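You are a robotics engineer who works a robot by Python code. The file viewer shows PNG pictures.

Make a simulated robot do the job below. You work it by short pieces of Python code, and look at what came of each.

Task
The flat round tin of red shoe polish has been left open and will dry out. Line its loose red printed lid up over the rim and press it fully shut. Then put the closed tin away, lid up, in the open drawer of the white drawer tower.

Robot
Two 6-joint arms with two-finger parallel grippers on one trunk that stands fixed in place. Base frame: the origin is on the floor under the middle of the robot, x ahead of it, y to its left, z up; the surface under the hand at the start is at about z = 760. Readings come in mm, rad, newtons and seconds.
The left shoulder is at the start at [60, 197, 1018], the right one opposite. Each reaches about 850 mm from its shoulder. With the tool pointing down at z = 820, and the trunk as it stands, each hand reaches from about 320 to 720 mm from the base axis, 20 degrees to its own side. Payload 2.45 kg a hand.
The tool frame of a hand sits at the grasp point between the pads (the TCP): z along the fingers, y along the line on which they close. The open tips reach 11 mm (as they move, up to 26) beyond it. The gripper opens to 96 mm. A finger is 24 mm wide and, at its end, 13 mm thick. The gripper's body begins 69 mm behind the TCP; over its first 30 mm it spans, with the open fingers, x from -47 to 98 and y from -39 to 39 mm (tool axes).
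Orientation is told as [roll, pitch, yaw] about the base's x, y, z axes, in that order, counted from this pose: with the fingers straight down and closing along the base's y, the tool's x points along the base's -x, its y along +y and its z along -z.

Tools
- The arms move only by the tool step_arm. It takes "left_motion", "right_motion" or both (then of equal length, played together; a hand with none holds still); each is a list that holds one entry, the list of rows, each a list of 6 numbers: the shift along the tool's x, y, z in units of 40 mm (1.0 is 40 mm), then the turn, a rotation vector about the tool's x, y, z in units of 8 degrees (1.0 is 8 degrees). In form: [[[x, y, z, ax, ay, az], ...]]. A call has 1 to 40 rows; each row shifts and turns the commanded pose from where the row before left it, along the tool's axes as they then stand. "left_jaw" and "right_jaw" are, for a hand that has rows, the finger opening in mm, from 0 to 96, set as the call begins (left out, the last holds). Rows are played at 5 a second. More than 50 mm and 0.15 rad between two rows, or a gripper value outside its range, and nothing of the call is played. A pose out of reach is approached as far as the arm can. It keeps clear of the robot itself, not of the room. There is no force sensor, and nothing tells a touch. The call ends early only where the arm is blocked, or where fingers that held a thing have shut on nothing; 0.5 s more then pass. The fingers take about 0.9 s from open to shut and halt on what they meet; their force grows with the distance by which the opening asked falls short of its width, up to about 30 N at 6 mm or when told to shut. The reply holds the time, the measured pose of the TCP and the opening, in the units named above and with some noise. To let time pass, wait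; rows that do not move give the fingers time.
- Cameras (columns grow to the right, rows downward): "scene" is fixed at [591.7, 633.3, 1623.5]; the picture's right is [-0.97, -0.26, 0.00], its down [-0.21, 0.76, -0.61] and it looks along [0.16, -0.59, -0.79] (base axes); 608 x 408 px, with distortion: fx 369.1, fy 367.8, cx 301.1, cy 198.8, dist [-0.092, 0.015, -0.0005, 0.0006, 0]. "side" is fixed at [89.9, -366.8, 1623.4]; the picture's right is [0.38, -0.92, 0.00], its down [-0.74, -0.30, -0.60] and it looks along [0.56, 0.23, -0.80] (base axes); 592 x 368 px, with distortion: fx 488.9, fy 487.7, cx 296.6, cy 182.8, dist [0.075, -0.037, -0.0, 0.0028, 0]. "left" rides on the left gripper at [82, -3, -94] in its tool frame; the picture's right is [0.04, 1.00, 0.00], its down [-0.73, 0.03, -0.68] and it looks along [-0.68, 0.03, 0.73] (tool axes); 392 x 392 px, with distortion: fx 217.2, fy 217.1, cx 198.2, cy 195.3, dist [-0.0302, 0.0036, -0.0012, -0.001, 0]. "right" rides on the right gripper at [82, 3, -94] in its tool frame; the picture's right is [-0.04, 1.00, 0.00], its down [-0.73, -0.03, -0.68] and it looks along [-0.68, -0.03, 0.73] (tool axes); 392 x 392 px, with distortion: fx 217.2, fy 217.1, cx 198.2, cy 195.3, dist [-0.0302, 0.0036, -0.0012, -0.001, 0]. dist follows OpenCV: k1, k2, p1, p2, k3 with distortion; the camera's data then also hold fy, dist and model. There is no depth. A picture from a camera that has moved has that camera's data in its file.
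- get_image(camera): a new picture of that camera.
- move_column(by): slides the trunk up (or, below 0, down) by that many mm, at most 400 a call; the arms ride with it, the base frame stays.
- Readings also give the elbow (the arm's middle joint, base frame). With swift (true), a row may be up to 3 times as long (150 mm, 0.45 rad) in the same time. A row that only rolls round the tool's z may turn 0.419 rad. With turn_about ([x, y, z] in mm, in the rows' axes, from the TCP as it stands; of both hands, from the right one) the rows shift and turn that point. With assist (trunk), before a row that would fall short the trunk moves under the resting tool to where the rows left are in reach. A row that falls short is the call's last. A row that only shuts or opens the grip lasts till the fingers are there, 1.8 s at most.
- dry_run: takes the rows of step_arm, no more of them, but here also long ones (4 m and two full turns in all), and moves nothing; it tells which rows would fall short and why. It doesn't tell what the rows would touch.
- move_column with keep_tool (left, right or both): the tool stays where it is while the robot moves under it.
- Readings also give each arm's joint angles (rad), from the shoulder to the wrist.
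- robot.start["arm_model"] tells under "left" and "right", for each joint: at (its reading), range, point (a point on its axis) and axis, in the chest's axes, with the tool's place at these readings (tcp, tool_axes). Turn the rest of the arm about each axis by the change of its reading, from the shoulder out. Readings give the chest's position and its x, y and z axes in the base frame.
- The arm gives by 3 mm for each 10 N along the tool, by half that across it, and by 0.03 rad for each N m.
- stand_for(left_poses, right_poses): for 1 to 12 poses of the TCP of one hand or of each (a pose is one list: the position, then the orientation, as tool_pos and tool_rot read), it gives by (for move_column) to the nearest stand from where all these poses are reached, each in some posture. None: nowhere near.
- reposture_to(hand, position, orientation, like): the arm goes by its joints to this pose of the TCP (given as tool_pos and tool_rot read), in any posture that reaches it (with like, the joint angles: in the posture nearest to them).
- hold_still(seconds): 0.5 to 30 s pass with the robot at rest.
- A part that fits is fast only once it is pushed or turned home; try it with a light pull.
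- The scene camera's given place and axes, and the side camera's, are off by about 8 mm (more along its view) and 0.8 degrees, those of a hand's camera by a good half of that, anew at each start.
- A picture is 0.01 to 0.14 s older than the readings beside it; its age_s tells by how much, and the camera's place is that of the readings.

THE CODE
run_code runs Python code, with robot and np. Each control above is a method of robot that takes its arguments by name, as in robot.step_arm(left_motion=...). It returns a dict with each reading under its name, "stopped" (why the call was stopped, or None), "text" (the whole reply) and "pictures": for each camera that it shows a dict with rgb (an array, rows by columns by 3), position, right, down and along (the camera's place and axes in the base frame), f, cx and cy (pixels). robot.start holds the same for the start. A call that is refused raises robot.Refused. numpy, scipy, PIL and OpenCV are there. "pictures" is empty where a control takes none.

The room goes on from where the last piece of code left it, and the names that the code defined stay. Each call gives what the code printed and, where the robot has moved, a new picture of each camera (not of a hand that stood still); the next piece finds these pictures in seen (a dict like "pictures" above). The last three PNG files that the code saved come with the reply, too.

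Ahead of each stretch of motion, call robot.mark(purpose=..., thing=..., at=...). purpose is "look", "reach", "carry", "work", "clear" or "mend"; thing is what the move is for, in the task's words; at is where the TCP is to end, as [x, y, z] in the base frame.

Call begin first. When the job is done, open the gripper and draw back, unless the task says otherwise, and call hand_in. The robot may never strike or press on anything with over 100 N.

Request:
begin()

```text
The code runs in /workdir/runs/start0.
time: 0.0
left_tool_pos: [504.5, -20.1, 977.3]
left_tool_rot: [-0.001, -0.001, 0.0]
left_opening: 96.0
left_joint angles: [-0.557, 0.721, 0.0, 1.426, -0.323, 1.194, 0.705]
left_elbow: [271.6, 150.6, 1280.6]
right_tool_pos: [396.4, -458.3, 974.3]
right_tool_rot: [0.0, 0.002, 0.001]
right_opening: 96.1
right_joint angles: [0.513, 0.161, 0.0, 1.759, -0.344, 1.061, -0.37]
right_elbow: [138.0, -347.8, 1304.9]
trunk travel left (down, up): [-493.0, 97.0]
chest position: [12.6, -0.7, 1017.8]
chest axes: [[0.9999, 0.0004, -0.0122], [-0.0004, 1.0, 0.0003], [0.0122, -0.0003, 0.9999]]
at 0 s; pictures: scene, right, left, side
```

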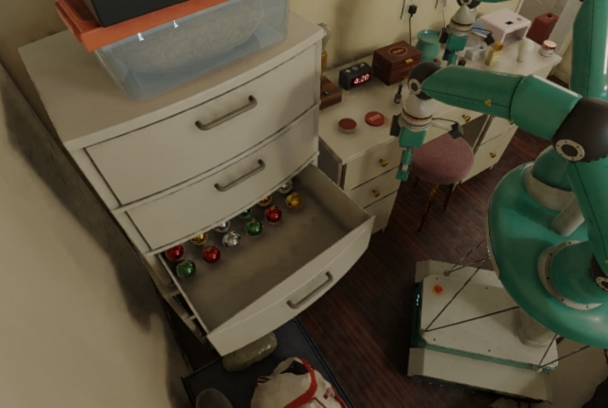

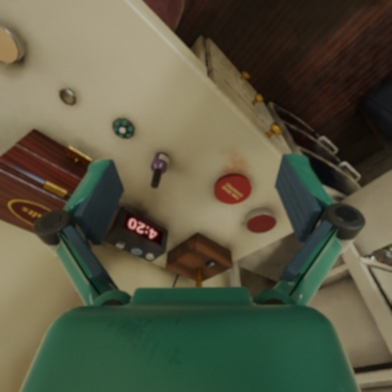

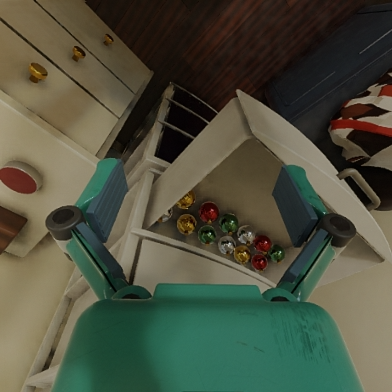

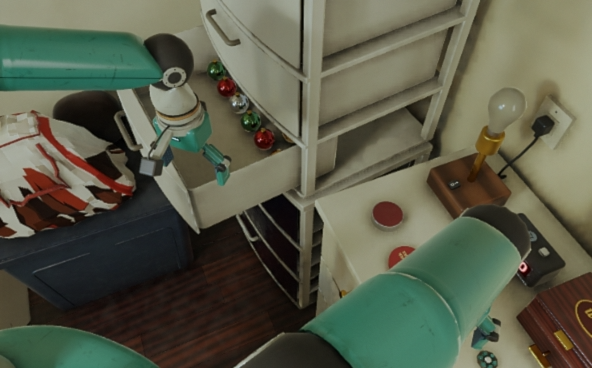

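```python
import numpy as np, cv2, json
from PIL import Image
S=robot.start
print(S.keys())
for k,p in S['pictures'].items():
    print(k,{a:(b if a!='rgb' else b.shape) for a,b in p.items()})
print(S['arm_model'])
def crop(p,box,s,name):
    im=Image.fromarray(p['rgb']).crop(box); im=im.resize((int(im.width*s),int(im.height*s)),Image.BICUBIC); im.save(name)
P=S['pictures']
crop(P['scene'],(280,40,480,220),5,'a.png')
crop(P['side'],(300,120,560,340),4,'b.png')
crop(P['right'],(140,110,320,290),5,'c.png')
```

```text
dict_keys(['stopped', 'text', 'time', 'left_tool_pos', 'left_tool_rot', 'left_opening', 'left_joint angles', 'left_elbow', 'right_tool_pos', 'right_tool_rot', 'right_opening', 'right_joint angles', 'right_elbow', 'trunk travel left (down, up)', 'chest position', 'chest axes', 'pictures', 'arm_model'])
scene {'position': array([ 591.7,  633.3, 1623.5]), 'right': array([-0.9653, -0.2613,  0.    ]), 'down': array([-0.2069,  0.7645, -0.6106]), 'along': array([ 0.1595, -0.5894, -0.792 ]), 'f': 369.1, 'cx': 301.1, 'cy': 198.8, 'fy': 367.8, 'dist': array([-0.092 ,  0.015 , -0.0005,  0.0006,  0.    ]), 'model': 'radial', 'age_s': 0.086, 'rgb': (408, 608, 3)}
right {'position': array([ 314.1, -454.3, 1067.7]), 'right': array([3.880e-02, 9.992e-01, 4.000e-04]), 'down': array([ 0.7344, -0.0288,  0.6781]), 'along': array([ 0.6776, -0.0259, -0.7349]), 'f': 217.2, 'cx': 198.2, 'cy': 195.3, 'fy': 217.1, 'dist': array([-0.0302,  0.0036, -0.0012, -0.001 ,  0.    ]), 'model': 'radial', 'age_s': 0.025, 'rgb': (392, 392, 3)}
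left {'position': array([ 423.3,  -23.4, 1070.1]), 'right': array([-4.100e-02,  9.992e-01, -8.000e-04]), 'down': array([0.7337, 0.0307, 0.6788]), 'along': array([ 0.6782,  0.0273, -0.7344]), 'f': 217.2, 'cx': 198.2, 'cy': 195.3, 'fy': 217.1, 'dist': array([-0.0302,  0.0036, -0.0012, -0.001 ,  0.    ]), 'model': 'radial', 'age_s': 0.031, 'rgb': (392, 392, 3)}
side {'position': array([  89.9, -366.8, 1623.4]), 'right': array([ 0.3811, -0.9245,  0.    ]), 'down': array([-0.7369, -0.3038, -0.6038]), 'along': array([ 0.5583,  0.2302, -0.7971]), 'f': 488.9, 'cx': 296.6, 'cy': 182.8, 'fy': 487.7, 'dist': array([ 0.075 , -0.037 , -0.    ,  0.0028,  0.    ]), 'model': 'radial', 'age_s': 0.087, 'rgb': (368, 592, 3)}
{'left': {'at': [-0.55728, 0.721, 0.0, 1.42558, -0.32358, 1.19328, 0.70546], 'range': [[-2.25147, 2.25147], [-1.46608, 2.05949], [0.0, 0.0], [0.03491, 2.56563], [-2.86234, 2.86234], [-2.00713, 2.00713], [-3.00197, 3.00197]], 'point': [[49.4, 143.3, -147.2], [47.5, 197.5, 1.3], [102.8, 190.5, 84.9], [254.6, 152.8, 263.0], [335.9, 98.3, 262.7], [474.8, -18.7, 194.8], [476.5, -18.9, 124.8]], 'axis': [[-0.0115, 0.3432, 0.9392], [0.5324, 0.7971, -0.2848], [0.0, 0.0, 0.0], [0.5324, 0.7971, -0.2848], [-0.7162, 0.6035, 0.3504], [0.6483, 0.7613, 0.0137], [-0.0238, 0.0022, 0.9997]], 'slides': [False, False, False, False, False, False, False], 'tcp': [480.1, -19.2, -26.8], 'tool_axes': [[-0.9997, 0.0001, -0.0238], [0.0001, 1.0, -0.0022], [0.0238, -0.0022, -0.9997]]}, 'right': {'at': [0.51278, 0.15987, 0.0, 1.75842, -0.34331, 1.06168, -0.37088], 'range': [[-2.25147, 2.25147], [-1.46608, 2.05949], [0.0, 0.0], [0.03491, 2.56563], [-2.86234, 2.86234], [-2.00713, 2.00713], [-3.00197, 3.00197]], 'point': [[49.4, -142.7, -147.1], [47.5, -196.9, 1.5], [60.4, -238.2, 92.1], [121.0, -348.9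, 292.8], [206.4, -394.8, 279.5], [366.5, -456.2, 188.7], [368.1, -456.2, 118.8]], 'axis': [[0.0115, 0.3426, -0.9394], [0.4869, 0.8187, 0.3045], [0.0, 0.0, 0.0], [0.4869, 0.8187, 0.3045], [0.8251, -0.3166, -0.4679], [0.362, 0.9322, 0.0075], [0.0233, -0.001, -0.9997]], 'slides': [False, False, False, False, False, False, False], 'tcp': [371.6, -456.4, -32.8], 'tool_axes': [[-0.9997, -0.0004, -0.0233], [-0.0004, 1.0, -0.001], [0.0233, -0.001, -0.9997]]}}
at 0 s; pictures: a.png, b.png, c.png
```

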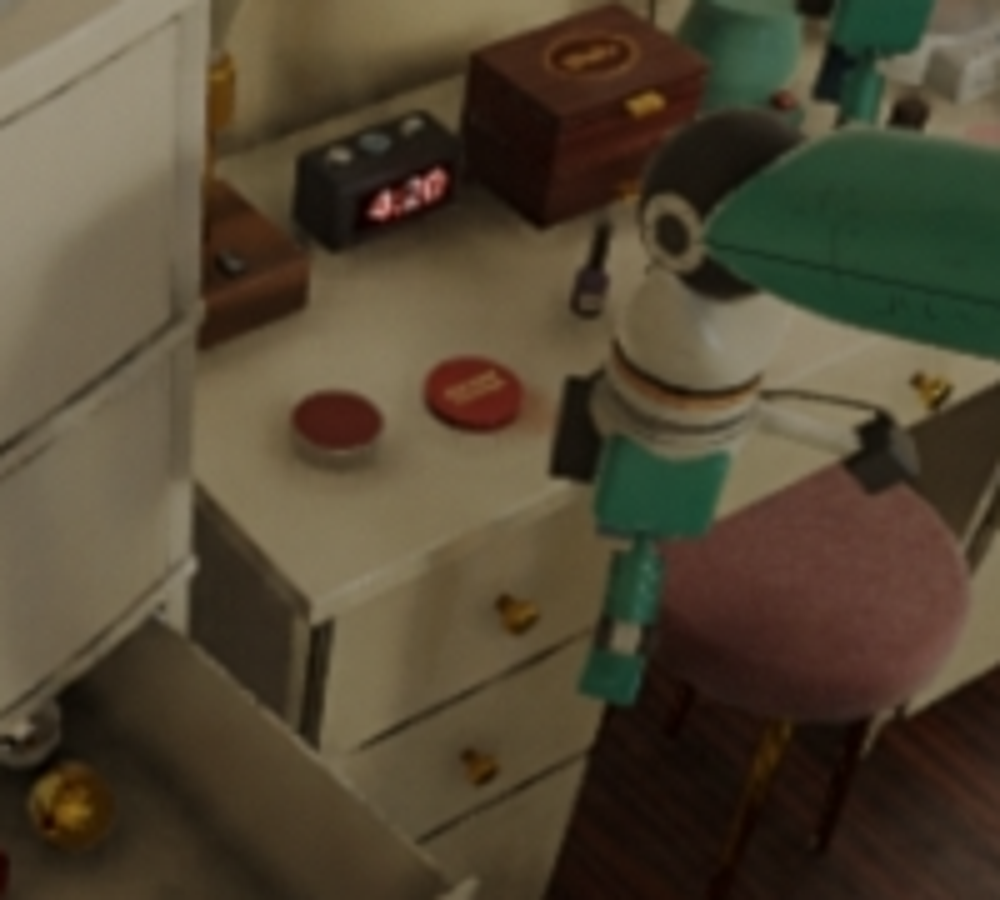

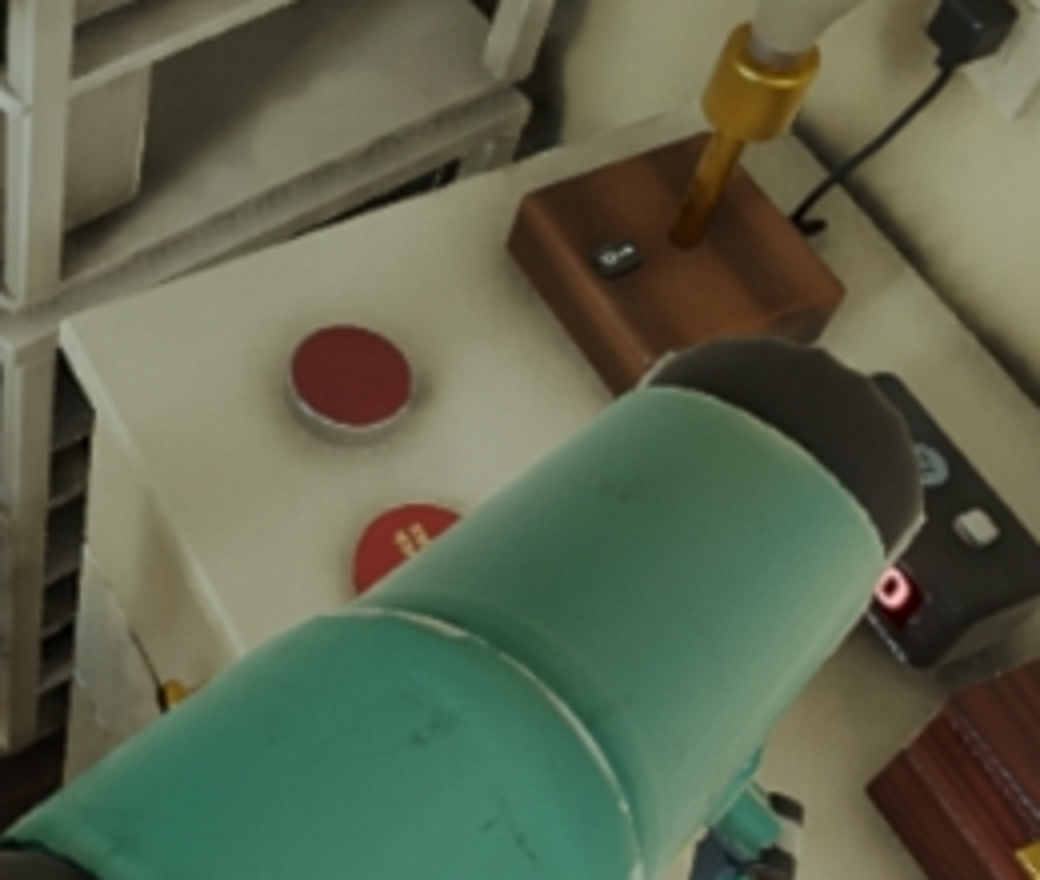

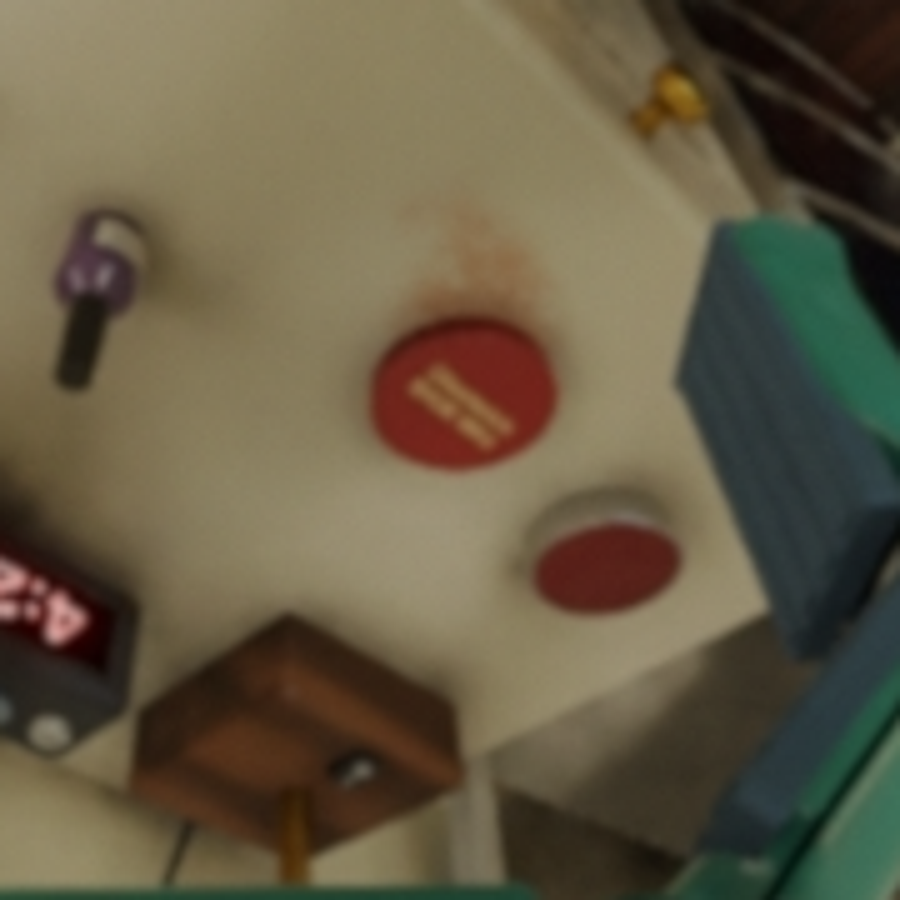

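```python
from scipy.spatial.transform import Rotation as Rot
from scipy.optimize import least_squares
def Kd(p): return np.array([[p['f'],0,p['cx']],[0,p['fy'],p['cy']],[0,0,1.]]),np.array(p['dist'],float)
def Rc(p): return np.array([p['right'],p['down'],p['along']],float)
def ray(p,uv):
    K,d=Kd(p); n=cv2.undistortPoints(np.array(uv,float).reshape(-1,1,2),K,d).reshape(-1,2)
    r=np.c_[n,np.ones(len(n))]@Rc(p); r/=np.linalg.norm(r,axis=1)[:,None]
    return r if np.ndim(uv)>1 else r[0]
def proj(p,X):
    K,d=Kd(p); c=(np.array(X,float).reshape(-1,3)-p['position'])@Rc(p).T
    u,_=cv2.projectPoints(c,np.zeros(3),np.zeros(3),K,d); u=u.reshape(-1,2)
    return u if np.ndim(X)>1 else u[0]
def onz(p,uv,z):
    r=ray(p,uv); t=(z-p['position'][2])/r[...,2]
    return p['position']+r*np.array(t)[...,None]
def tri(*obs):
    A=np.zeros((3,3));b=np.zeros(3)
    for p,uv in obs:
        r=ray(p,uv);M=np.eye(3)-np.outer(r,r);A+=M;b+=M@p['position']
    X=np.linalg.solve(A,b)
    return X.round(1),[np.round(proj(p,X)-uv,1) for p,uv in obs]
np.set_printoptions(suppress=True,precision=3,linewidth=150)
sc,sd,rt,lf=P['scene'],P['side'],P['right'],P['left']
def c(box,s,x,y): return (box[0]+x/s-.5,box[1]+y/s-.5)
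A=(280,40);B=(300,120);C=(140,110)
print('tin',tri((sc,c(A,5,337,420)),(sd,c(B,4,351,376)),(rt,c(C,5,607,568)),(lf,(17,180))))
print('tin',tri((sc,c(A,5,337,420)),(sd,c(B,4,351,376)),(rt,c(C,5,607,568))))
print('lid',tri((sc,c(A,5,473,388)),(rt,c(C,5,463,402))))
for p,uv in [(sc,c(A,5,337,420)),(sd,c(B,4,351,376)),(rt,c(C,5,607,568))]: print(onz(p,uv,780))
for p,uv in [(sc,c(A,5,473,388)),(rt,c(C,5,463,402))]: print(onz(p,uv,770))
print('corner',tri((sc,c(A,5,312,607)),(sd,c(B,4,62,322))))
print(onz(rt,[c(C,5,370,402),c(C,5,557,402)],770))
print(onz(rt,[c(C,5,534,575),c(C,5,682,560)],780))
crop(sc,(130,130,400,370),4,'a.png')
crop(sd,(90,0,350,260),4,'b.png')
crop(lf,(100,60,392,320),3.5,'c.png')
```

```text
tin (array([ 680.9, -335. ,  777. ]), [array([3. , 4.8]), array([4.4, 1.2]), array([0.1, 4.6]), array([1.2, 4.2])])
tin (array([ 683.5, -334.1,  778.1]), [array([2.3, 4.5]), array([ 4.4, -0.2]), array([0.4, 5.8])])
lid (array([ 597.6, -407.8,  769.3]), [array([2.6, 3.8]), array([-3.6,  7.8])])
[ 695.144 -353.044  780.   ]
[ 678.227 -325.907  780.   ]
[ 662.143 -338.752  780.   ]
[ 609.237 -424.957  770.   ]
[ 577.622 -402.439  770.   ]
corner (array([ 670.7, -176.5,  769. ]), [array([2. , 2.1]), array([ 2.8, -3.2])])
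[[ 576.289 -436.39   770.   ]
 [ 578.977 -368.017  770.   ]]
[[ 665.323 -368.353  780.   ]
 [ 658.434 -308.725  780.   ]]
at 0 s; pictures: a.png, b.png, c.png
```

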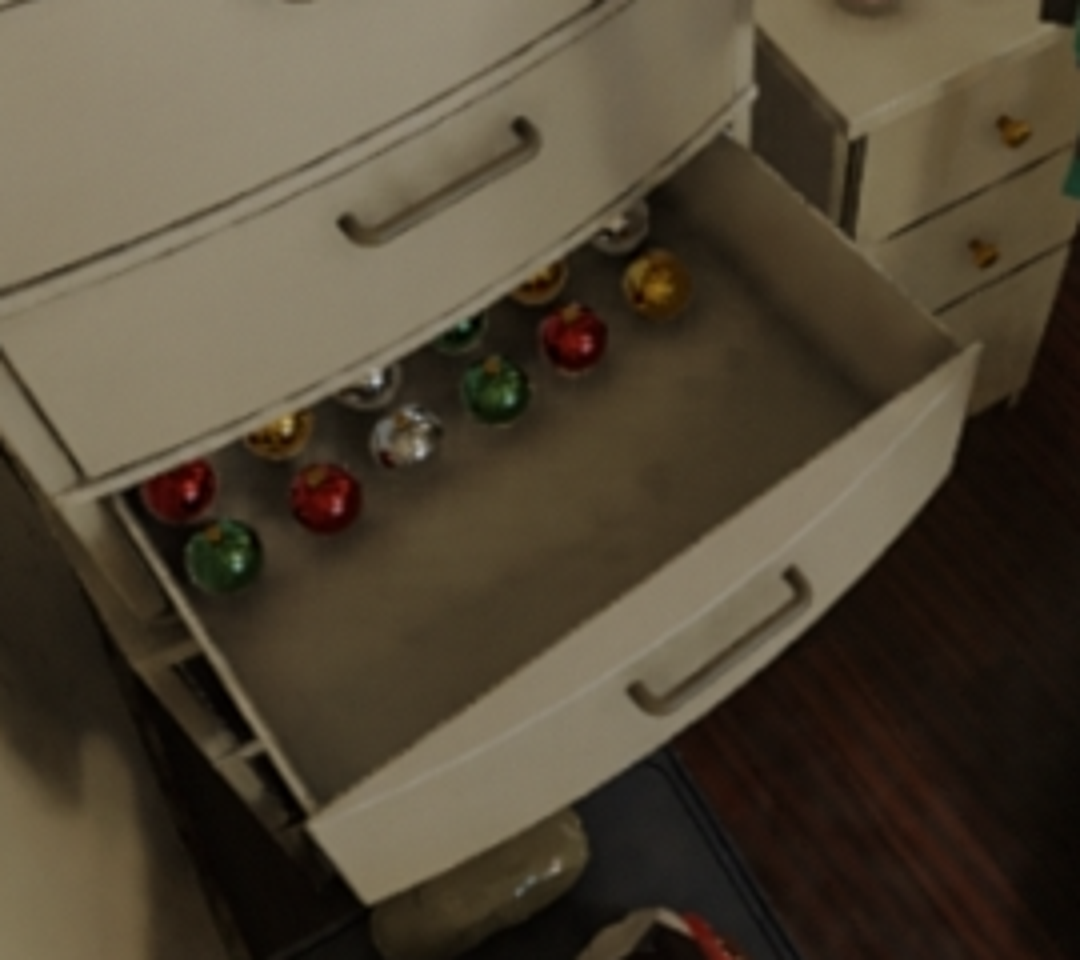

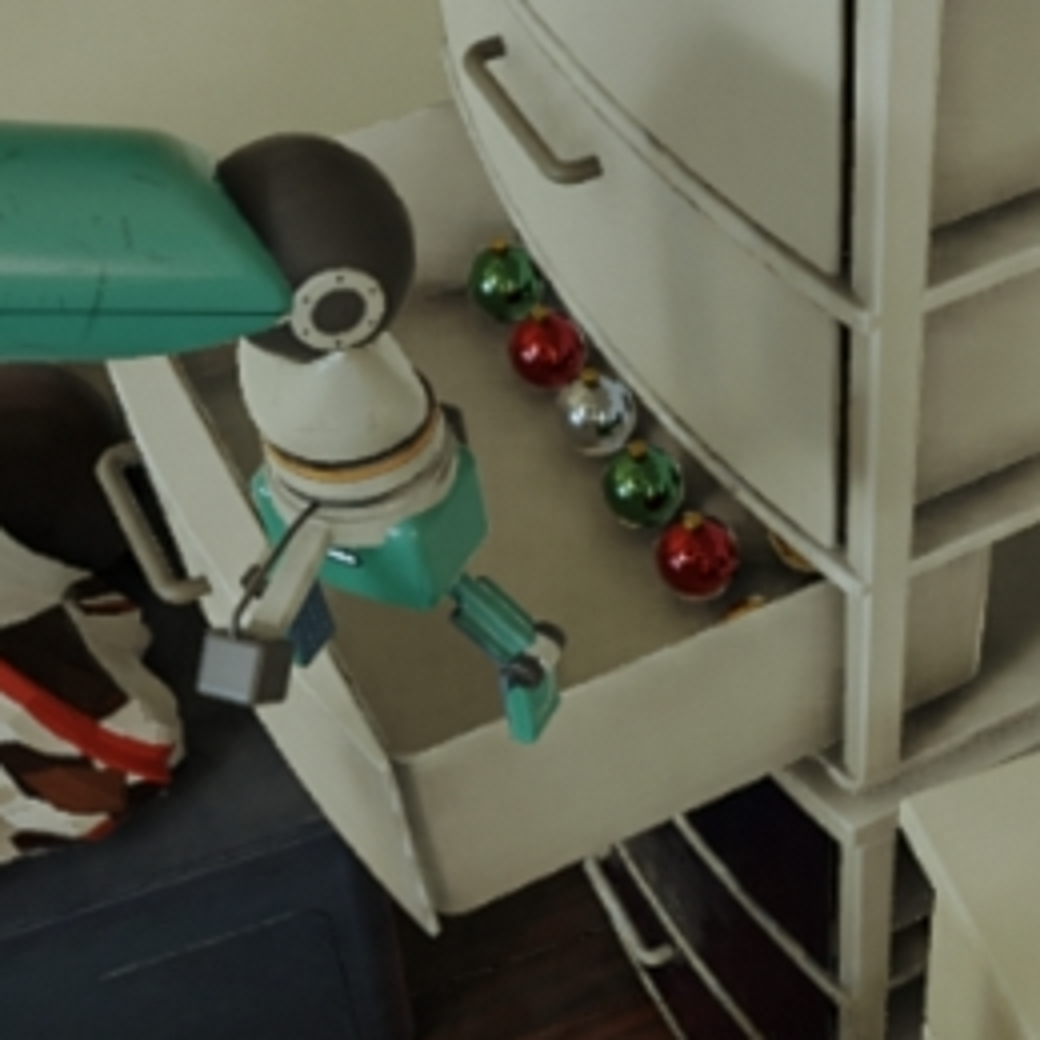

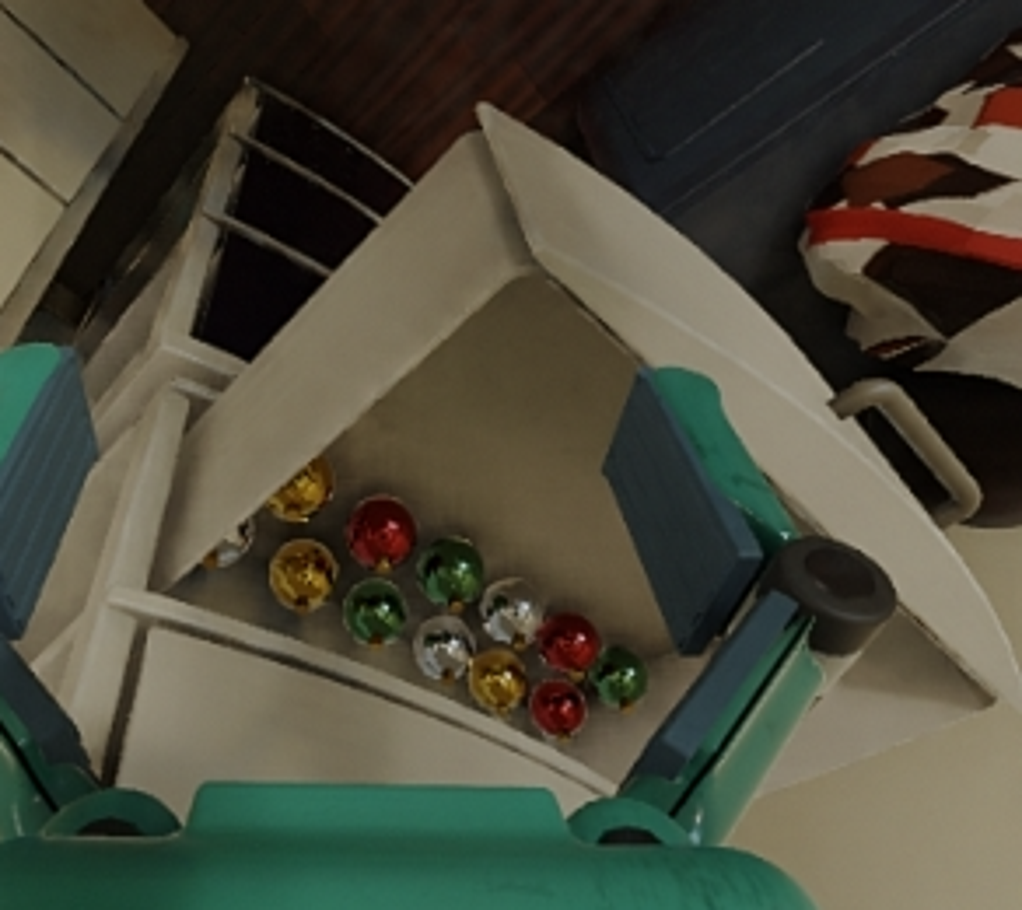

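```python
A2=(130,130);B2=(90,0);C2=(100,60)
a=lambda x,y:(sc,c(A2,4,x,y)); b=lambda x,y:(sd,c(B2,4,x,y)); l=lambda x,y:(lf,c(C2,3.5,x,y))
print('front right top',tri(a(975,345),b(392,760),l(536,258)))
print('front right bottom',tri(a(951,470),b(436,934),l(480,103)))
print('front left top',tri(a(310,825),l(1005,703)))
print('back right top',tri(a(728,133),b(845,583),l(160,592)))
print('green1',tri(a(224,557),b(506,284),l(618,677)))
print('red1',tri(a(326,498),b(546,349),l(567,644)))
print('silver',tri(a(406,440),b(596,415),l(511,610)))
print('green2',tri(a(496,391),b(643,487),l(449,570)))
print('red2',tri(a(574,341),b(697,558),l(381,531)))
print('handle up R',tri(a(521,122),b(597,165)))
print('handle up L',tri(a(345,220),b(500,45)))
print('handle R',tri(a(790,570),b(205,585),l(838,405)))
print('handle L',tri(a(635,688),b(135,452),l(942,518)))
for xy in [(680,-335,780),(590,-405,770),(640,100,740),(620,60,740),(660,150,740)]:
  for yaw in (-1.0,-0.5,0,0.5,1.0):
    r=robot.stand_for(right_poses=[list(xy)+[0,0,yaw]]); print(xy,yaw,r['text'])
```

```text
front right top (array([547.1,  51.2, 830.5]), [array([2.3, 1.4]), array([3.4, 0.7]), array([3.1, 4.7])])
front right bottom (array([541. ,  51.7, 674.2]), [array([1.8, 0.8]), array([2.8, 0. ]), array([2.3, 2.1])])
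front left top (array([859.8, 446.8, 803.8]), [array([-0.7, -1. ]), array([ 0.8, -0.8])])
back right top (array([ 756.3, -107. ,  813.9]), [array([1.2, 0.9]), array([2.1, 0.8]), array([2. , 2.3])])
green1 (array([1030.1,  264. ,  686. ]), [array([0.1, 0.3]), array([2.8, 2.2]), array([2.8, 1.7])])
red1 (array([976.1, 202.3, 689.6]), [array([0.4, 0.5]), array([3.2, 2.4]), array([3.1, 2.2])])
silver (array([935. , 142.9, 687.5]), [array([1.3, 1.7]), array([3.4, 1.8]), array([2.5, 2.8])])
green2 (array([884.9,  83.9, 688.1]), [array([1.4, 1.4]), array([3.3, 1.9]), array([2.6, 3. ])])
red2 (array([840.9,  25.6, 689.4]), [array([1.6, 1.5]), array([3. , 1.5]), array([2.2, 3.1])])
handle up R (array([842.9,  72.7, 983.3]), [array([1. , 1.3]), array([ 1.1, -1.6])])
handle up L (array([915.9, 169.7, 982.9]), [array([0.7, 0.9]), array([ 0.6, -1. ])])
handle R (array([632.7, 224. , 793.7]), [array([1.5, 1.8]), array([4.4, 2.1]), array([4.6, 3.9])])
handle L (array([706.1, 321.5, 792.1]), [array([0.6, 1.5]), array([3.7, 2.3]), array([4.3, 3. ])])
(680, -335, 780) -1.0 by: None
(680, -335, 780) -0.5 by: None
(680, -335, 780) 0 by: None
(680, -335, 780) 0.5 by: None
(680, -335, 780) 1.0 by: None
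(590, -405, 770) -1.0 by: 0.0
(590, -405, 770) -0.5 by: 0.0
(590, -405, 770) 0 by: 0.0
(590, -405, 770) 0.5 by: 0.0
(590, -405, 770) 1.0 by: 0.0
(640, 100, 740) -1.0 by: None
(640, 100, 740) -0.5 by: None
(640, 100, 740) 0 by: None
(640, 100, 740) 0.5 by: None
(640, 100, 740) 1.0 by: None
(620, 60, 740) -1.0 by: None
(620, 60, 740) -0.5 by: None
(620, 60, 740) 0 by: None
(620, 60, 740) 0.5 by: None
(620, 60, 740) 1.0 by: None
(660, 150, 740) -1.0 by: None
(660, 150, 740) -0.5 by: None
(660, 150, 740) 0 by: None
(660, 150, 740) 0.5 by: None
(660, 150, 740) 1.0 by: None
at 0 s; pictures: scene, side
```

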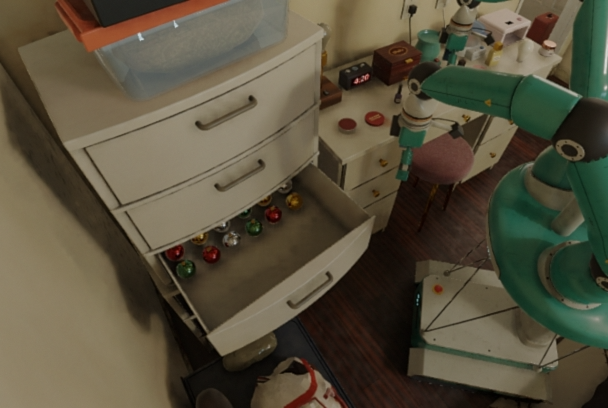

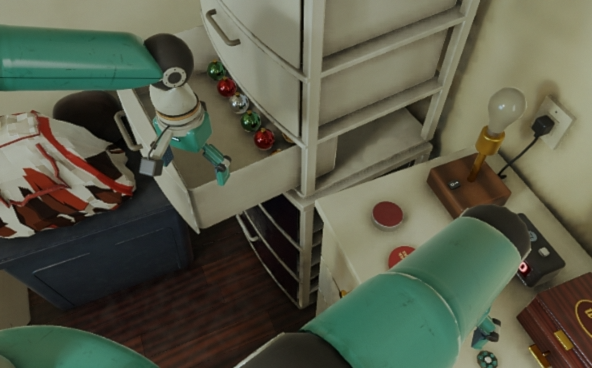

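```python
AM=S['arm_model']
R0=np.diag([-1.,1,-1])
def rpy2R(r): return Rot.from_euler('xyz',r).as_matrix()@R0
def R2rpy(R): return Rot.from_matrix(R@R0.T).as_euler('xyz')
def fk(h,q,st=S,dz=0):
    m=AM[h];R=np.eye(3);t=np.zeros(3);pts=[];axs=[]
    for i in range(7):
        p=np.array(m['point'][i]);ax=np.array(m['axis'][i])
        pts.append(R@p+t);axs.append(R@ax)
        if np.linalg.norm(ax)>0:
            Ri=Rot.from_rotvec(ax/np.linalg.norm(ax)*(q[i]-m['at'][i])).as_matrix()
            t=t+R@(p-Ri@p);R=R@Ri
    Ca=np.array(st['chest axes']).T;cp=np.array(st['chest position'])+[0,0,dz]
    return Ca@(R@np.array(m['tcp'])+t)+cp, Ca@R@np.array(m['tool_axes']).T, np.array(pts)@Ca.T+cp, np.array(axs)@Ca.T
for h in('left','right'):
    p,R,pts,_=fk(h,S[h+'_joint angles']);print(p,S[h+'_tool_pos'],R2rpy(R));print(pts)
for e in (0.035,0.1,0.2,0.3,0.4,0.5,0.6,0.8):
    q=list(S['right_joint angles']);q[3]=e;_,_,pts,_=fk('right',q);print(e,np.linalg.norm(pts[5]-pts[1]))
print(S['text'])
```

```text
[492.068 -19.536 984.984] [504.5, -20.1, 977.3] [-0.002 -0.01   0.   ]
[[  60.142  142.664  870.055]
 [  60.032  196.819 1018.58 ]
 [ 116.359  189.83  1101.489]
 [ 270.359  152.178 1277.693]
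 [ 351.676   97.723 1276.338]
 [ 489.767  -19.167 1206.63 ]
 [ 490.52   -19.325 1136.615]]
[ 383.895 -456.92   979.719] [396.4, -458.3, 974.3] [-0.001 -0.01   0.001]
[[  60.258 -143.336  870.069]
 [  60.192 -197.581 1018.661]
 [  74.309 -238.952 1109.045]
 [ 137.61  -349.79  1308.828]
 [ 222.85  -395.614 1294.31 ]
 [ 381.732 -456.796 1201.261]
 [ 382.405 -456.772 1131.348]]
0.035 621.1946161691465
0.1 622.8233998633899
0.2 624.0524289123035
0.3 623.7313677550242
0.4 621.8610298432427
0.5 618.446174548789
0.6 613.4954977961114
0.8 599.0410366892897
time: 0.0
left_tool_pos: [504.5, -20.1, 977.3]
left_tool_rot: [-0.001, -0.001, 0.0]
left_opening: 96.0
left_joint angles: [-0.557, 0.721, 0.0, 1.426, -0.323, 1.194, 0.705]
left_elbow: [271.6, 150.6, 1280.6]
right_tool_pos: [396.4, -458.3, 974.3]
right_tool_rot: [0.0, 0.002, 0.001]
right_opening: 96.1
right_joint angles: [0.513, 0.161, 0.0, 1.759, -0.344, 1.061, -0.37]
right_elbow: [138.0, -347.8, 1304.9]
trunk travel left (down, up): [-493.0, 97.0]
chest position: [12.6, -0.7, 1017.8]
chest axes: [[0.9999, 0.0004, -0.0122], [-0.0004, 1.0, 0.0003], [0.0122, -0.0003, 0.9999]]
at 0 s; pictures: none, as the robot has not moved
```

```python
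def ori(yaw,tilt): # degrees; tilt: fingers lean outward along heading yaw
    return (Rot.from_euler('z',yaw,degrees=True)*Rot.from_euler('y',-tilt,degrees=True)).as_matrix()@R0
print(ori(0,20)[:,2])
def sf(h,p,R): return robot.stand_for(**{h+'_poses':[list(map(float,p))+list(map(float,R2rpy(R)))]})['text']
for t in (0,3,6,10,15): print('tin',t,sf('right',(675,-335,800),ori(-13,t)))
D0=np.array([547,51,0.]);U=np.array([.61,.792,0]);V=np.array([.792,-.61,0])
for u,v in [(100,80),(130,90),(150,105),(170,110)]:
    p=D0+u*U+v*V+[0,0,690]
    print((u,v),p,np.hypot(p[0]-60,p[1]+197),[(t,sf('right',p,ori(26,t))) for t in (15,20,24,28,32,36,40,45)])
```

```text
[ 0.342  0.    -0.94 ]
tin 0 by: None
tin 3 by: None
tin 6 by: None
tin 10 by: 0.0
tin 15 by: 0.0
(100, 80) [671.36  81.4  690.  ] 671.7645492283737 [(15, 'by: None'), (20, 'by: None'), (24, 'by: None'), (28, 'by: None'), (32, 'by: None'), (36, 'by: None'), (40, 'by: None'), (45, 'by: None')]
(130, 90) [697.58  99.06 690.  ] 702.9649920159609 [(15, 'by: None'), (20, 'by: None'), (24, 'by: None'), (28, 'by: None'), (32, 'by: None'), (36, 'by: None'), (40, 'by: None'), (45, 'by: None')]
(150, 105) [721.66 105.75 690.  ] 727.6341925033485 [(15, 'by: None'), (20, 'by: None'), (24, 'by: None'), (28, 'by: None'), (32, 'by: None'), (36, 'by: None'), (40, 'by: None'), (45, 'by: None')]
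(170, 110) [737.82 118.54 690.  ] 747.6666663694457 [(15, 'by: None'), (20, 'by: None'), (24, 'by: None'), (28, 'by: None'), (32, 'by: None'), (36, 'by: None'), (40, 'by: None'), (45, 'by: None')]
at 0 s; pictures: scene, side
```

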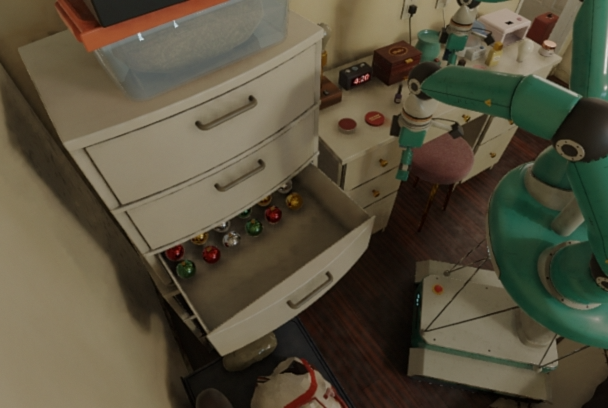

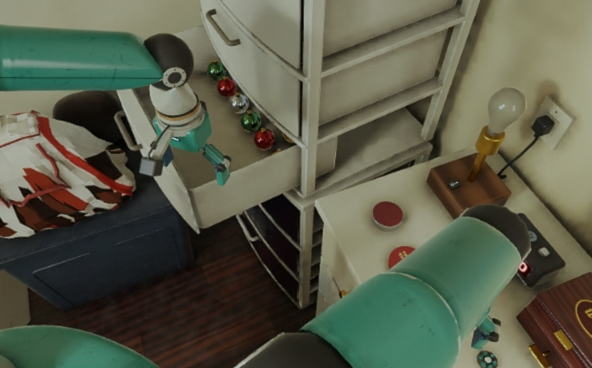

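```python
def rows_between(p0,Ra,p1,Rb):
    return list(map(float,np.r_[Ra.T@(np.array(p1)-p0)/40, np.degrees(Rot.from_matrix(Ra.T@Rb).as_rotvec())/8]))
def dry(h,poses,st=None):
    st=st or S
    p=np.array(st[h+'_tool_pos']);R=rpy2R(st[h+'_tool_rot']);rows=[]
    for p1,R1 in poses: rows.append(rows_between(p,R,p1,R1));p=np.array(p1,float);R=R1
    return robot.dry_run(**{h+'_motion':[rows]})['text']
p=D0+130*U+90*V+[0,0,690]
print(dry('right',[((600,-300,950),ori(0,30)),((p[0],p[1],900),ori(26,30)),(p,ori(26,30))]))
print(dry('right',[((600,-300,950),ori(0,30)),((650,80,850),ori(26,30))]))
for u,v in [(100,80),(100,110),(130,130),(150,150)]:
    p=D0+u*U+v*V+[0,0,690]
    print((u,v),p,np.hypot(p[0]-60,p[1]-197),[(t,sf('left',p,ori(-12,t))[4:]) for t in (0,5,10,15,20,24,28,32,36,40,45)])
for d in (600,610,620,630,640,660,680,700,720,740,760,780,800):
    p=np.array([60+d*np.cos(-.4),-197+d*np.sin(-.4),690])
    print(d,[(t,sf('right',p,ori(-23,t))[4:]) for t in (0,5,10,15,20,25,30,35,40,45,55,65)])
```

```text
right hand would fall short: row 2, 3 (row 2: the arm would meet the other arm; short by 164.0 mm and 0.192 rad; the last pose is in reach with the trunk moved by 50.0 mm; with assist the robot looks for a place from which the rows are in reach)
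right hand would fall short: row 2 (row 2: the arm would meet the other arm; short by 156.0 mm and 0.192 rad; no clear posture reaches the last pose from here; it does with the tool turned by [0.401, 0.192, 0.262] rad about the base axes; with assist the robot looks for a place from which the rows are in reach)
(100, 80) [671.36  81.4  690.  ] 622.1932252925935 [(0, 'None'), (5, 'None'), (10, '-100.0'), (15, '-100.0'), (20, '-100.0'), (24, '-100.0'), (28, '-100.0'), (32, '-100.0'), (36, '-100.0'), (40, '-100.0'), (45, '0.0')]
(100, 110) [695.12  63.1  690.  ] 649.0813696294172 [(0, 'None'), (5, 'None'), (10, 'None'), (15, '-100.0'), (20, '-100.0'), (24, '-100.0'), (28, '-100.0'), (32, '-100.0'), (36, '-100.0'), (40, '-100.0'), (45, '-100.0')]
(130, 130) [729.26  74.66 690.  ] 680.349927022852 [(0, 'None'), (5, 'None'), (10, 'None'), (15, 'None'), (20, 'None'), (24, '-100.0'), (28, '-100.0'), (32, '-100.0'), (36, '-100.0'), (40, '-100.0'), (45, '-100.0')]
(150, 150) [757.3  78.3 690. ] 707.33088438156 [(0, 'None'), (5, 'None'), (10, 'None'), (15, 'None'), (20, 'None'), (24, 'None'), (28, 'None'), (32, '-100.0'), (36, '-100.0'), (40, '-100.0'), (45, '-100.0')]
600 [(0, 'None'), (5, '-100.0'), (10, '-100.0'), (15, '-100.0'), (20, '-100.0'), (25, '-100.0'), (30, '-100.0'), (35, '0.0'), (40, '0.0'), (45, '0.0'), (55, '0.0'), (65, '0.0')]
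610 [(0, 'None'), (5, '-100.0'), (10, '-100.0'), (15, '-100.0'), (20, '-100.0'), (25, '-100.0'), (30, '-100.0'), (35, '-100.0'), (40, '0.0'), (45, '0.0'), (55, '0.0'), (65, '0.0')]
620 [(0, 'None'), (5, 'None'), (10, '-100.0'), (15, '-100.0'), (20, '-100.0'), (25, '-100.0'), (30, '-100.0'), (35, '-100.0'), (40, '0.0'), (45, '0.0'), (55, '0.0'), (65, '0.0')]
630 [(0, 'None'), (5, 'None'), (10, '-100.0'), (15, '-100.0'), (20, '-100.0'), (25, '-100.0'), (30, '-100.0'), (35, '-100.0'), (40, '-100.0'), (45, '0.0'), (55, '0.0'), (65, '0.0')]
640 [(0, 'None'), (5, 'None'), (10, 'None'), (15, '-100.0'), (20, '-100.0'), (25, '-100.0'), (30, '-100.0'), (35, '-100.0'), (40, '-100.0'), (45, '-100.0'), (55, '0.0'), (65, '0.0')]
660 [(0, 'None'), (5, 'None'), (10, 'None'), (15, 'None'), (20, '-100.0'), (25, '-100.0'), (30, '-100.0'), (35, '-100.0'), (40, '-100.0'), (45, '-100.0'), (55, '-100.0'), (65, '-100.0')]
680 [(0, 'None'), (5, 'None'), (10, 'None'), (15, 'None'), (20, 'None'), (25, '-100.0'), (30, '-100.0'), (35, '-100.0'), (40, '-100.0'), (45, '-100.0'), (55, '-200.0'), (65, '-100.0')]
700 [(0, 'None'), (5, 'None'), (10, 'None'), (15, 'None'), (20, 'None'), (25, 'None'), (30, '-100.0'), (35, '-100.0'), (40, '-100.0'), (45, '-100.0'), (55, '-200.0'), (65, '-200.0')]
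720 [(0, 'None'), (5, 'None'), (10, 'None'), (15, 'None'), (20, 'None'), (25, 'None'), (30, 'None'), (35, 'None'), (40, '-100.0'), (45, '-100.0'), (55, '-200.0'), (65, '-200.0')]
740 [(0, 'None'), (5, 'None'), (10, 'None'), (15, 'None'), (20, 'None'), (25, 'None'), (30, 'None'), (35, 'None'), (40, 'None'), (45, '-100.0'), (55, '-200.0'), (65, '-200.0')]
760 [(0, 'None'), (5, 'None'), (10, 'None'), (15, 'None'), (20, 'None'), (25, 'None'), (30, 'None'), (35, 'None'), (40, 'None'), (45, 'None'), (55, '-200.0'), (65, '-200.0')]
780 [(0, 'None'), (5, 'None'), (10, 'None'), (15, 'None'), (20, 'None'), (25, 'None'), (30, 'None'), (35, 'None'), (40, 'None'), (45, 'None'), (55, 'None'), (65, '-200.0')]
800 [(0, 'None'), (5, 'None'), (10, 'None'), (15, 'None'), (20, 'None'), (25, 'None'), (30, 'None'), (35, 'None'), (40, 'None'), (45, 'None'), (55, 'None'), (65, 'None')]
at 0 s; pictures: scene, side
```

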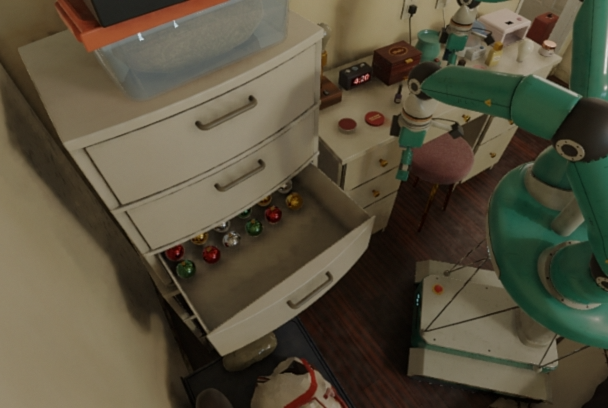

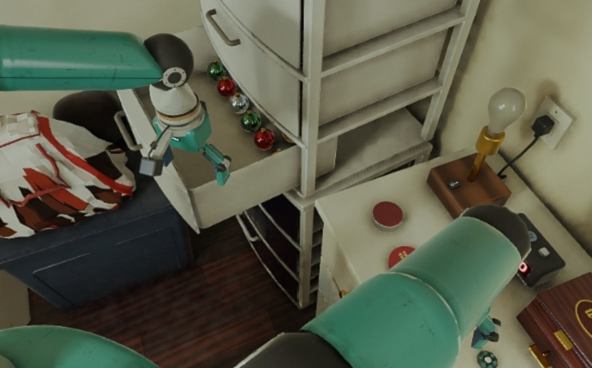

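```python
for t in (0,20,35):
  for z in (800,850):
    d=760;p=np.array([60+d*np.cos(-.4),-197+d*np.sin(-.4),z])
    w=p-221.5*ori(-23,t)[:,2]
    print(t,z,round(np.linalg.norm(w-[60,-197.5,1018.6]),1),dry('right',[(p,ori(-23,t))]))
for d in (595,600,605,610,615,620,625,630):
    p=np.array([60+d*np.cos(-.4),-197+d*np.sin(-.4),797])
    print(d,dry('right',[(p,ori(-23,0))]))
```

```text
0 800 759.8 right hand would fall short: row 1 (row 1: the arm is stretched; short by 161.0 mm and 0.157 rad; no clear posture reaches the last pose from here; with assist the robot looks for a place from which the rows are in reach)
0 850 761.6 right hand would fall short: row 1 (row 1: the arm is stretched; short by 157.0 mm and 0.175 rad; no clear posture reaches the last pose from here; with assist the robot looks for a place from which the rows are in reach)
20 800 684.1 right hand would fall short: row 1 (row 1: the arm is stretched; short by 86.0 mm and 0.105 rad; no clear posture reaches the last pose from here; with assist the robot looks for a place from which the rows are in reach)
20 850 685.2 right hand would fall short: row 1 (row 1: the arm is stretched; short by 85.0 mm and 0.122 rad; no clear posture reaches the last pose from here; with assist the robot looks for a place from which the rows are in reach)
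35 800 633.8 right hand would fall short: row 1 (row 1: the arm is stretched; short by 11.0 mm and 0.017 rad; no clear posture reaches the last pose from here; it does with the tool turned by [-0.209, -0.489, 0.0] rad about the base axes; with assist the robot looks for a place from which the rows are in reach)
35 850 632.9 right hand would fall short: row 1 (row 1: the arm is stretched; short by 10.0 mm and 0.017 rad; no clear posture reaches the last pose from here; it does with the tool turned by [-0.209, -0.489, 0.0] rad about the base axes; with assist the robot looks for a place from which the rows are in reach)
595 every row is in reach
600 every row is in reach
605 every row is in reach
610 every row is in reach
615 every row is in reach
620 every row is in reach
625 every row is in reach
630 every row is in reach
at 0 s; pictures: scene, side
```

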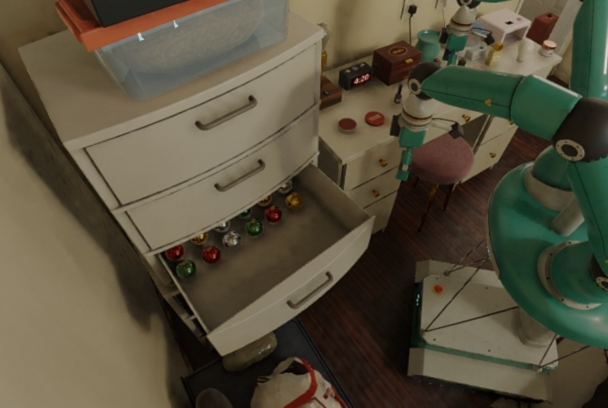

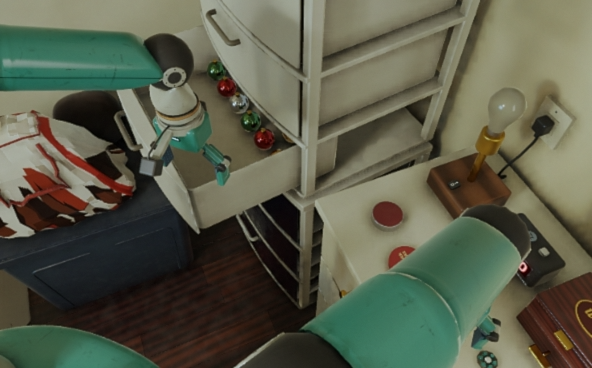

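```python
pl=np.array(S['left_tool_pos']);Rl=rpy2R(S['left_tool_rot'])
def view(p,box,s,name,pts=None,lines=None,gamma=1.0):
    im=p['rgb'][box[1]:box[3],box[0]:box[2]]
    im=(255*(im/255.)**gamma).astype(np.uint8)
    im=cv2.resize(im,None,fx=s,fy=s,interpolation=cv2.INTER_CUBIC).copy()
    f=lambda X:((proj(p,np.array(X,float).reshape(-1,3))+.5-box[:2])*s-.5)
    if pts is not None:
        for u in f(pts): cv2.circle(im,tuple(int(round(x)) for x in u),2,(255,255,0),-1)
    for L in lines or []:
        cv2.polylines(im,[np.round(f(L)*16).astype(np.int32)],False,(0,255,255),1,cv2.LINE_AA,4)
    Image.fromarray(im).save(name)
def circ(cn,r,n=73,R=np.eye(3)):
    t=np.linspace(0,2*np.pi,n);return np.array(cn)+np.c_[r*np.cos(t),r*np.sin(t),0*t]@R.T
def rect(x0,x1,y0,y1,z): return np.array([[x0,y0,z],[x1,y0,z],[x1,y1,z],[x0,y1,z],[x0,y0,z]],float)
L=[rect(-12,12,48,61,11),rect(-12,12,-61,-48,11),rect(-47,98,-39,39,-99),rect(-35,35,-39,39,-69),circ((0,0,-150),38),circ((0,0,-221),38),circ((82,-3,-94),3)]
L=[x@Rl.T+pl for x in L]
view(sc,(370,50,490,200),7,'a.png',lines=L,gamma=.7)
view(sd,(110,20,260,200),6,'b.png',lines=L,gamma=.7)
```

```text
at 0 s; pictures: a.png, b.png
```

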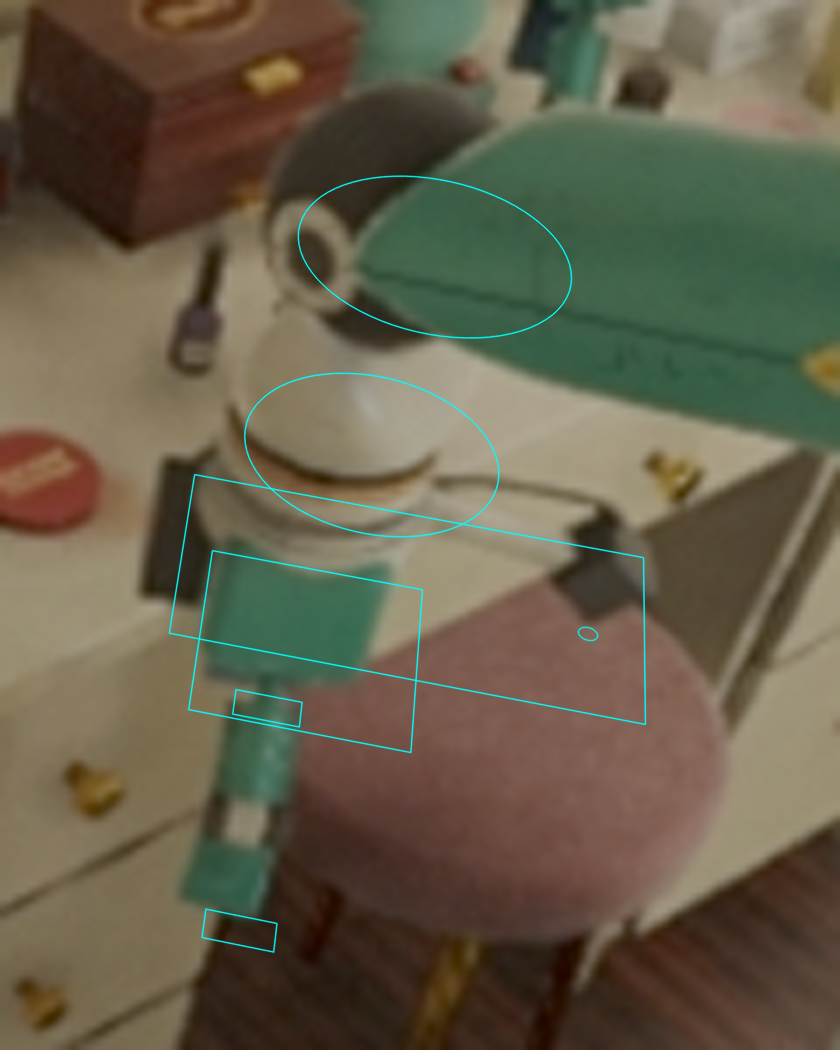

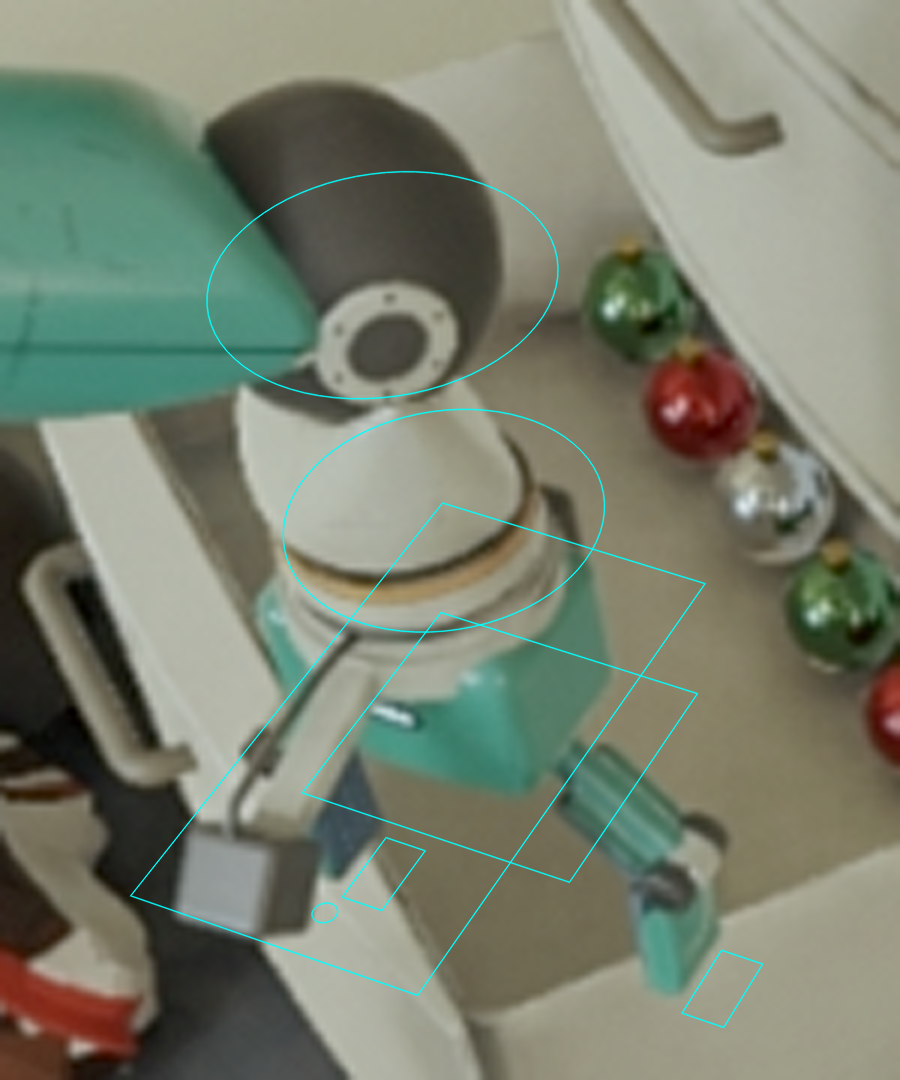

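```python
def adj(p,x):
    q=dict(p);R=Rc(p);q['position']=p['position']+R.T@x[:3]
    Rn=Rot.from_rotvec(np.radians(x[3:6])).as_matrix()@R
    q['right'],q['down'],q['along']=Rn;return q
for k in P: P[k]['name']=k
r_=lambda x,y:(rt,c(C,5,x,y)); a1=lambda x,y:(sc,c(A,5,x,y)); b1=lambda x,y:(sd,c(B,4,x,y))
OBS={'frt':[a(975,345),b(392,760),l(536,258)],'frb':[a(951,470),b(436,934),l(480,103)],'flt':[a(320,820),l(1000,703)],
'brt':[a(728,133),b(845,583),l(160,592)],
'g1':[a(224,557),b(506,284),l(618,677)],'r1':[a(326,498),b(546,349),l(567,644)],'s':[a(406,440),b(596,415),l(511,610)],
'g2':[a(496,391),b(643,487),l(449,570)],'r2':[a(574,341),b(697,558),l(381,531)],
'huR':[a(521,122),b(597,165)],'huL':[a(345,220),b(500,45)],'hR':[a(790,570),b(205,585),l(838,405)],'hL':[a(635,688),b(135,452),l(942,518)],
'tin':[a1(337,420),b1(351,376),r_(607,568),(lf,(17,180))],'lid':[a1(473,388),r_(463,402)],'vc':[a1(312,607),b1(62,322)],
'switch':[a1(229,262),b1(615,256),r_(355,770)]}
names=['scene','side','left','right']
def BA(OBS,KN=[],sig=0.8):
    keys=list(OBS);X0=np.array([tri(*OBS[k])[0] for k in keys])
    pr=np.array([[5,5,8,.5,.5,.5]]*2+[[3,3,4,.3,.3,.3]]*2)
    def res(x):
        cx=x[:24].reshape(4,6);X=x[24:].reshape(-1,3);r=[(cx/pr).ravel()]
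        for k,Xk in zip(keys,X):
            for p,uv in OBS[k]: r.append((proj(adj(p,cx[names.index(p['name'])]),Xk)-uv)/sig)
        for Xk,(p,uv) in KN: r.append((proj(adj(p,cx[names.index(p['name'])]),Xk)-uv)/1.2)
        return np.concatenate(r)
    s=least_squares(res,np.r_[np.zeros(24),X0.ravel()],loss='soft_l1')
    return dict(zip(names,s.x[:24].reshape(4,6))),dict(zip(keys,s.x[24:].reshape(-1,3))),s
wl=pl+Rl@[0,0,-221.5];ax=np.array([.648,.761,0])
KN=[(pl+Rl@[0,61,10],(sc,c((370,50),7,220,904))),(pl+Rl@[0,-61,10],(sd,c((110,20),6,695,965))),
    (wl+35*ax,(sc,c((370,50),7,313,255))),(wl-35*ax,(sd,c((110,20),6,386,342)))]
CAL,X,s=BA(OBS,KN)
print(CAL);print(s.fun[-8:],np.sqrt(np.mean(s.fun**2)))
for k in X: print(k,X[k].round(1))
```

```text
{'scene': array([ 0.77 , -3.069,  4.682,  0.616, -0.328, -1.545]), 'side': array([ 5.373,  1.663, -0.99 ,  0.465, -0.404, -0.007]), 'left': array([-1.19 ,  0.013, -1.707,  0.007, -0.036,  0.13 ]), 'right': array([-2.785,  2.668,  1.196,  0.169,  0.195,  0.002])}
[ 0.191  0.131  1.129 -0.185  0.415 -0.606  0.424  0.028] 0.645853411293198
frt [548.2  49.7 815. ]
frb [543.3  50.1 650.8]
flt [857.8 442.4 803.7]
brt [ 755.4 -113.9  805.8]
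g1 [1032.6  257.7  677.6]
r1 [978.1 196.4 680.7]
s [936.8 137.2 677.6]
g2 [886.5  78.3 677.5]
r2 [842.4  19.8 677.8]
huR [841.4  61.4 970.6]
huL [916.6 157.8 970.1]
hR [634.4 223.3 781.5]
hL [708.3 320.  782. ]
tin [ 676.9 -340.4  772.2]
lid [ 589.7 -405.5  762.8]
vc [ 666.8 -186.2  749.7]
switch [ 775.5 -447.5  808.4]
at 0 s; pictures: none, as the robot has not moved
```

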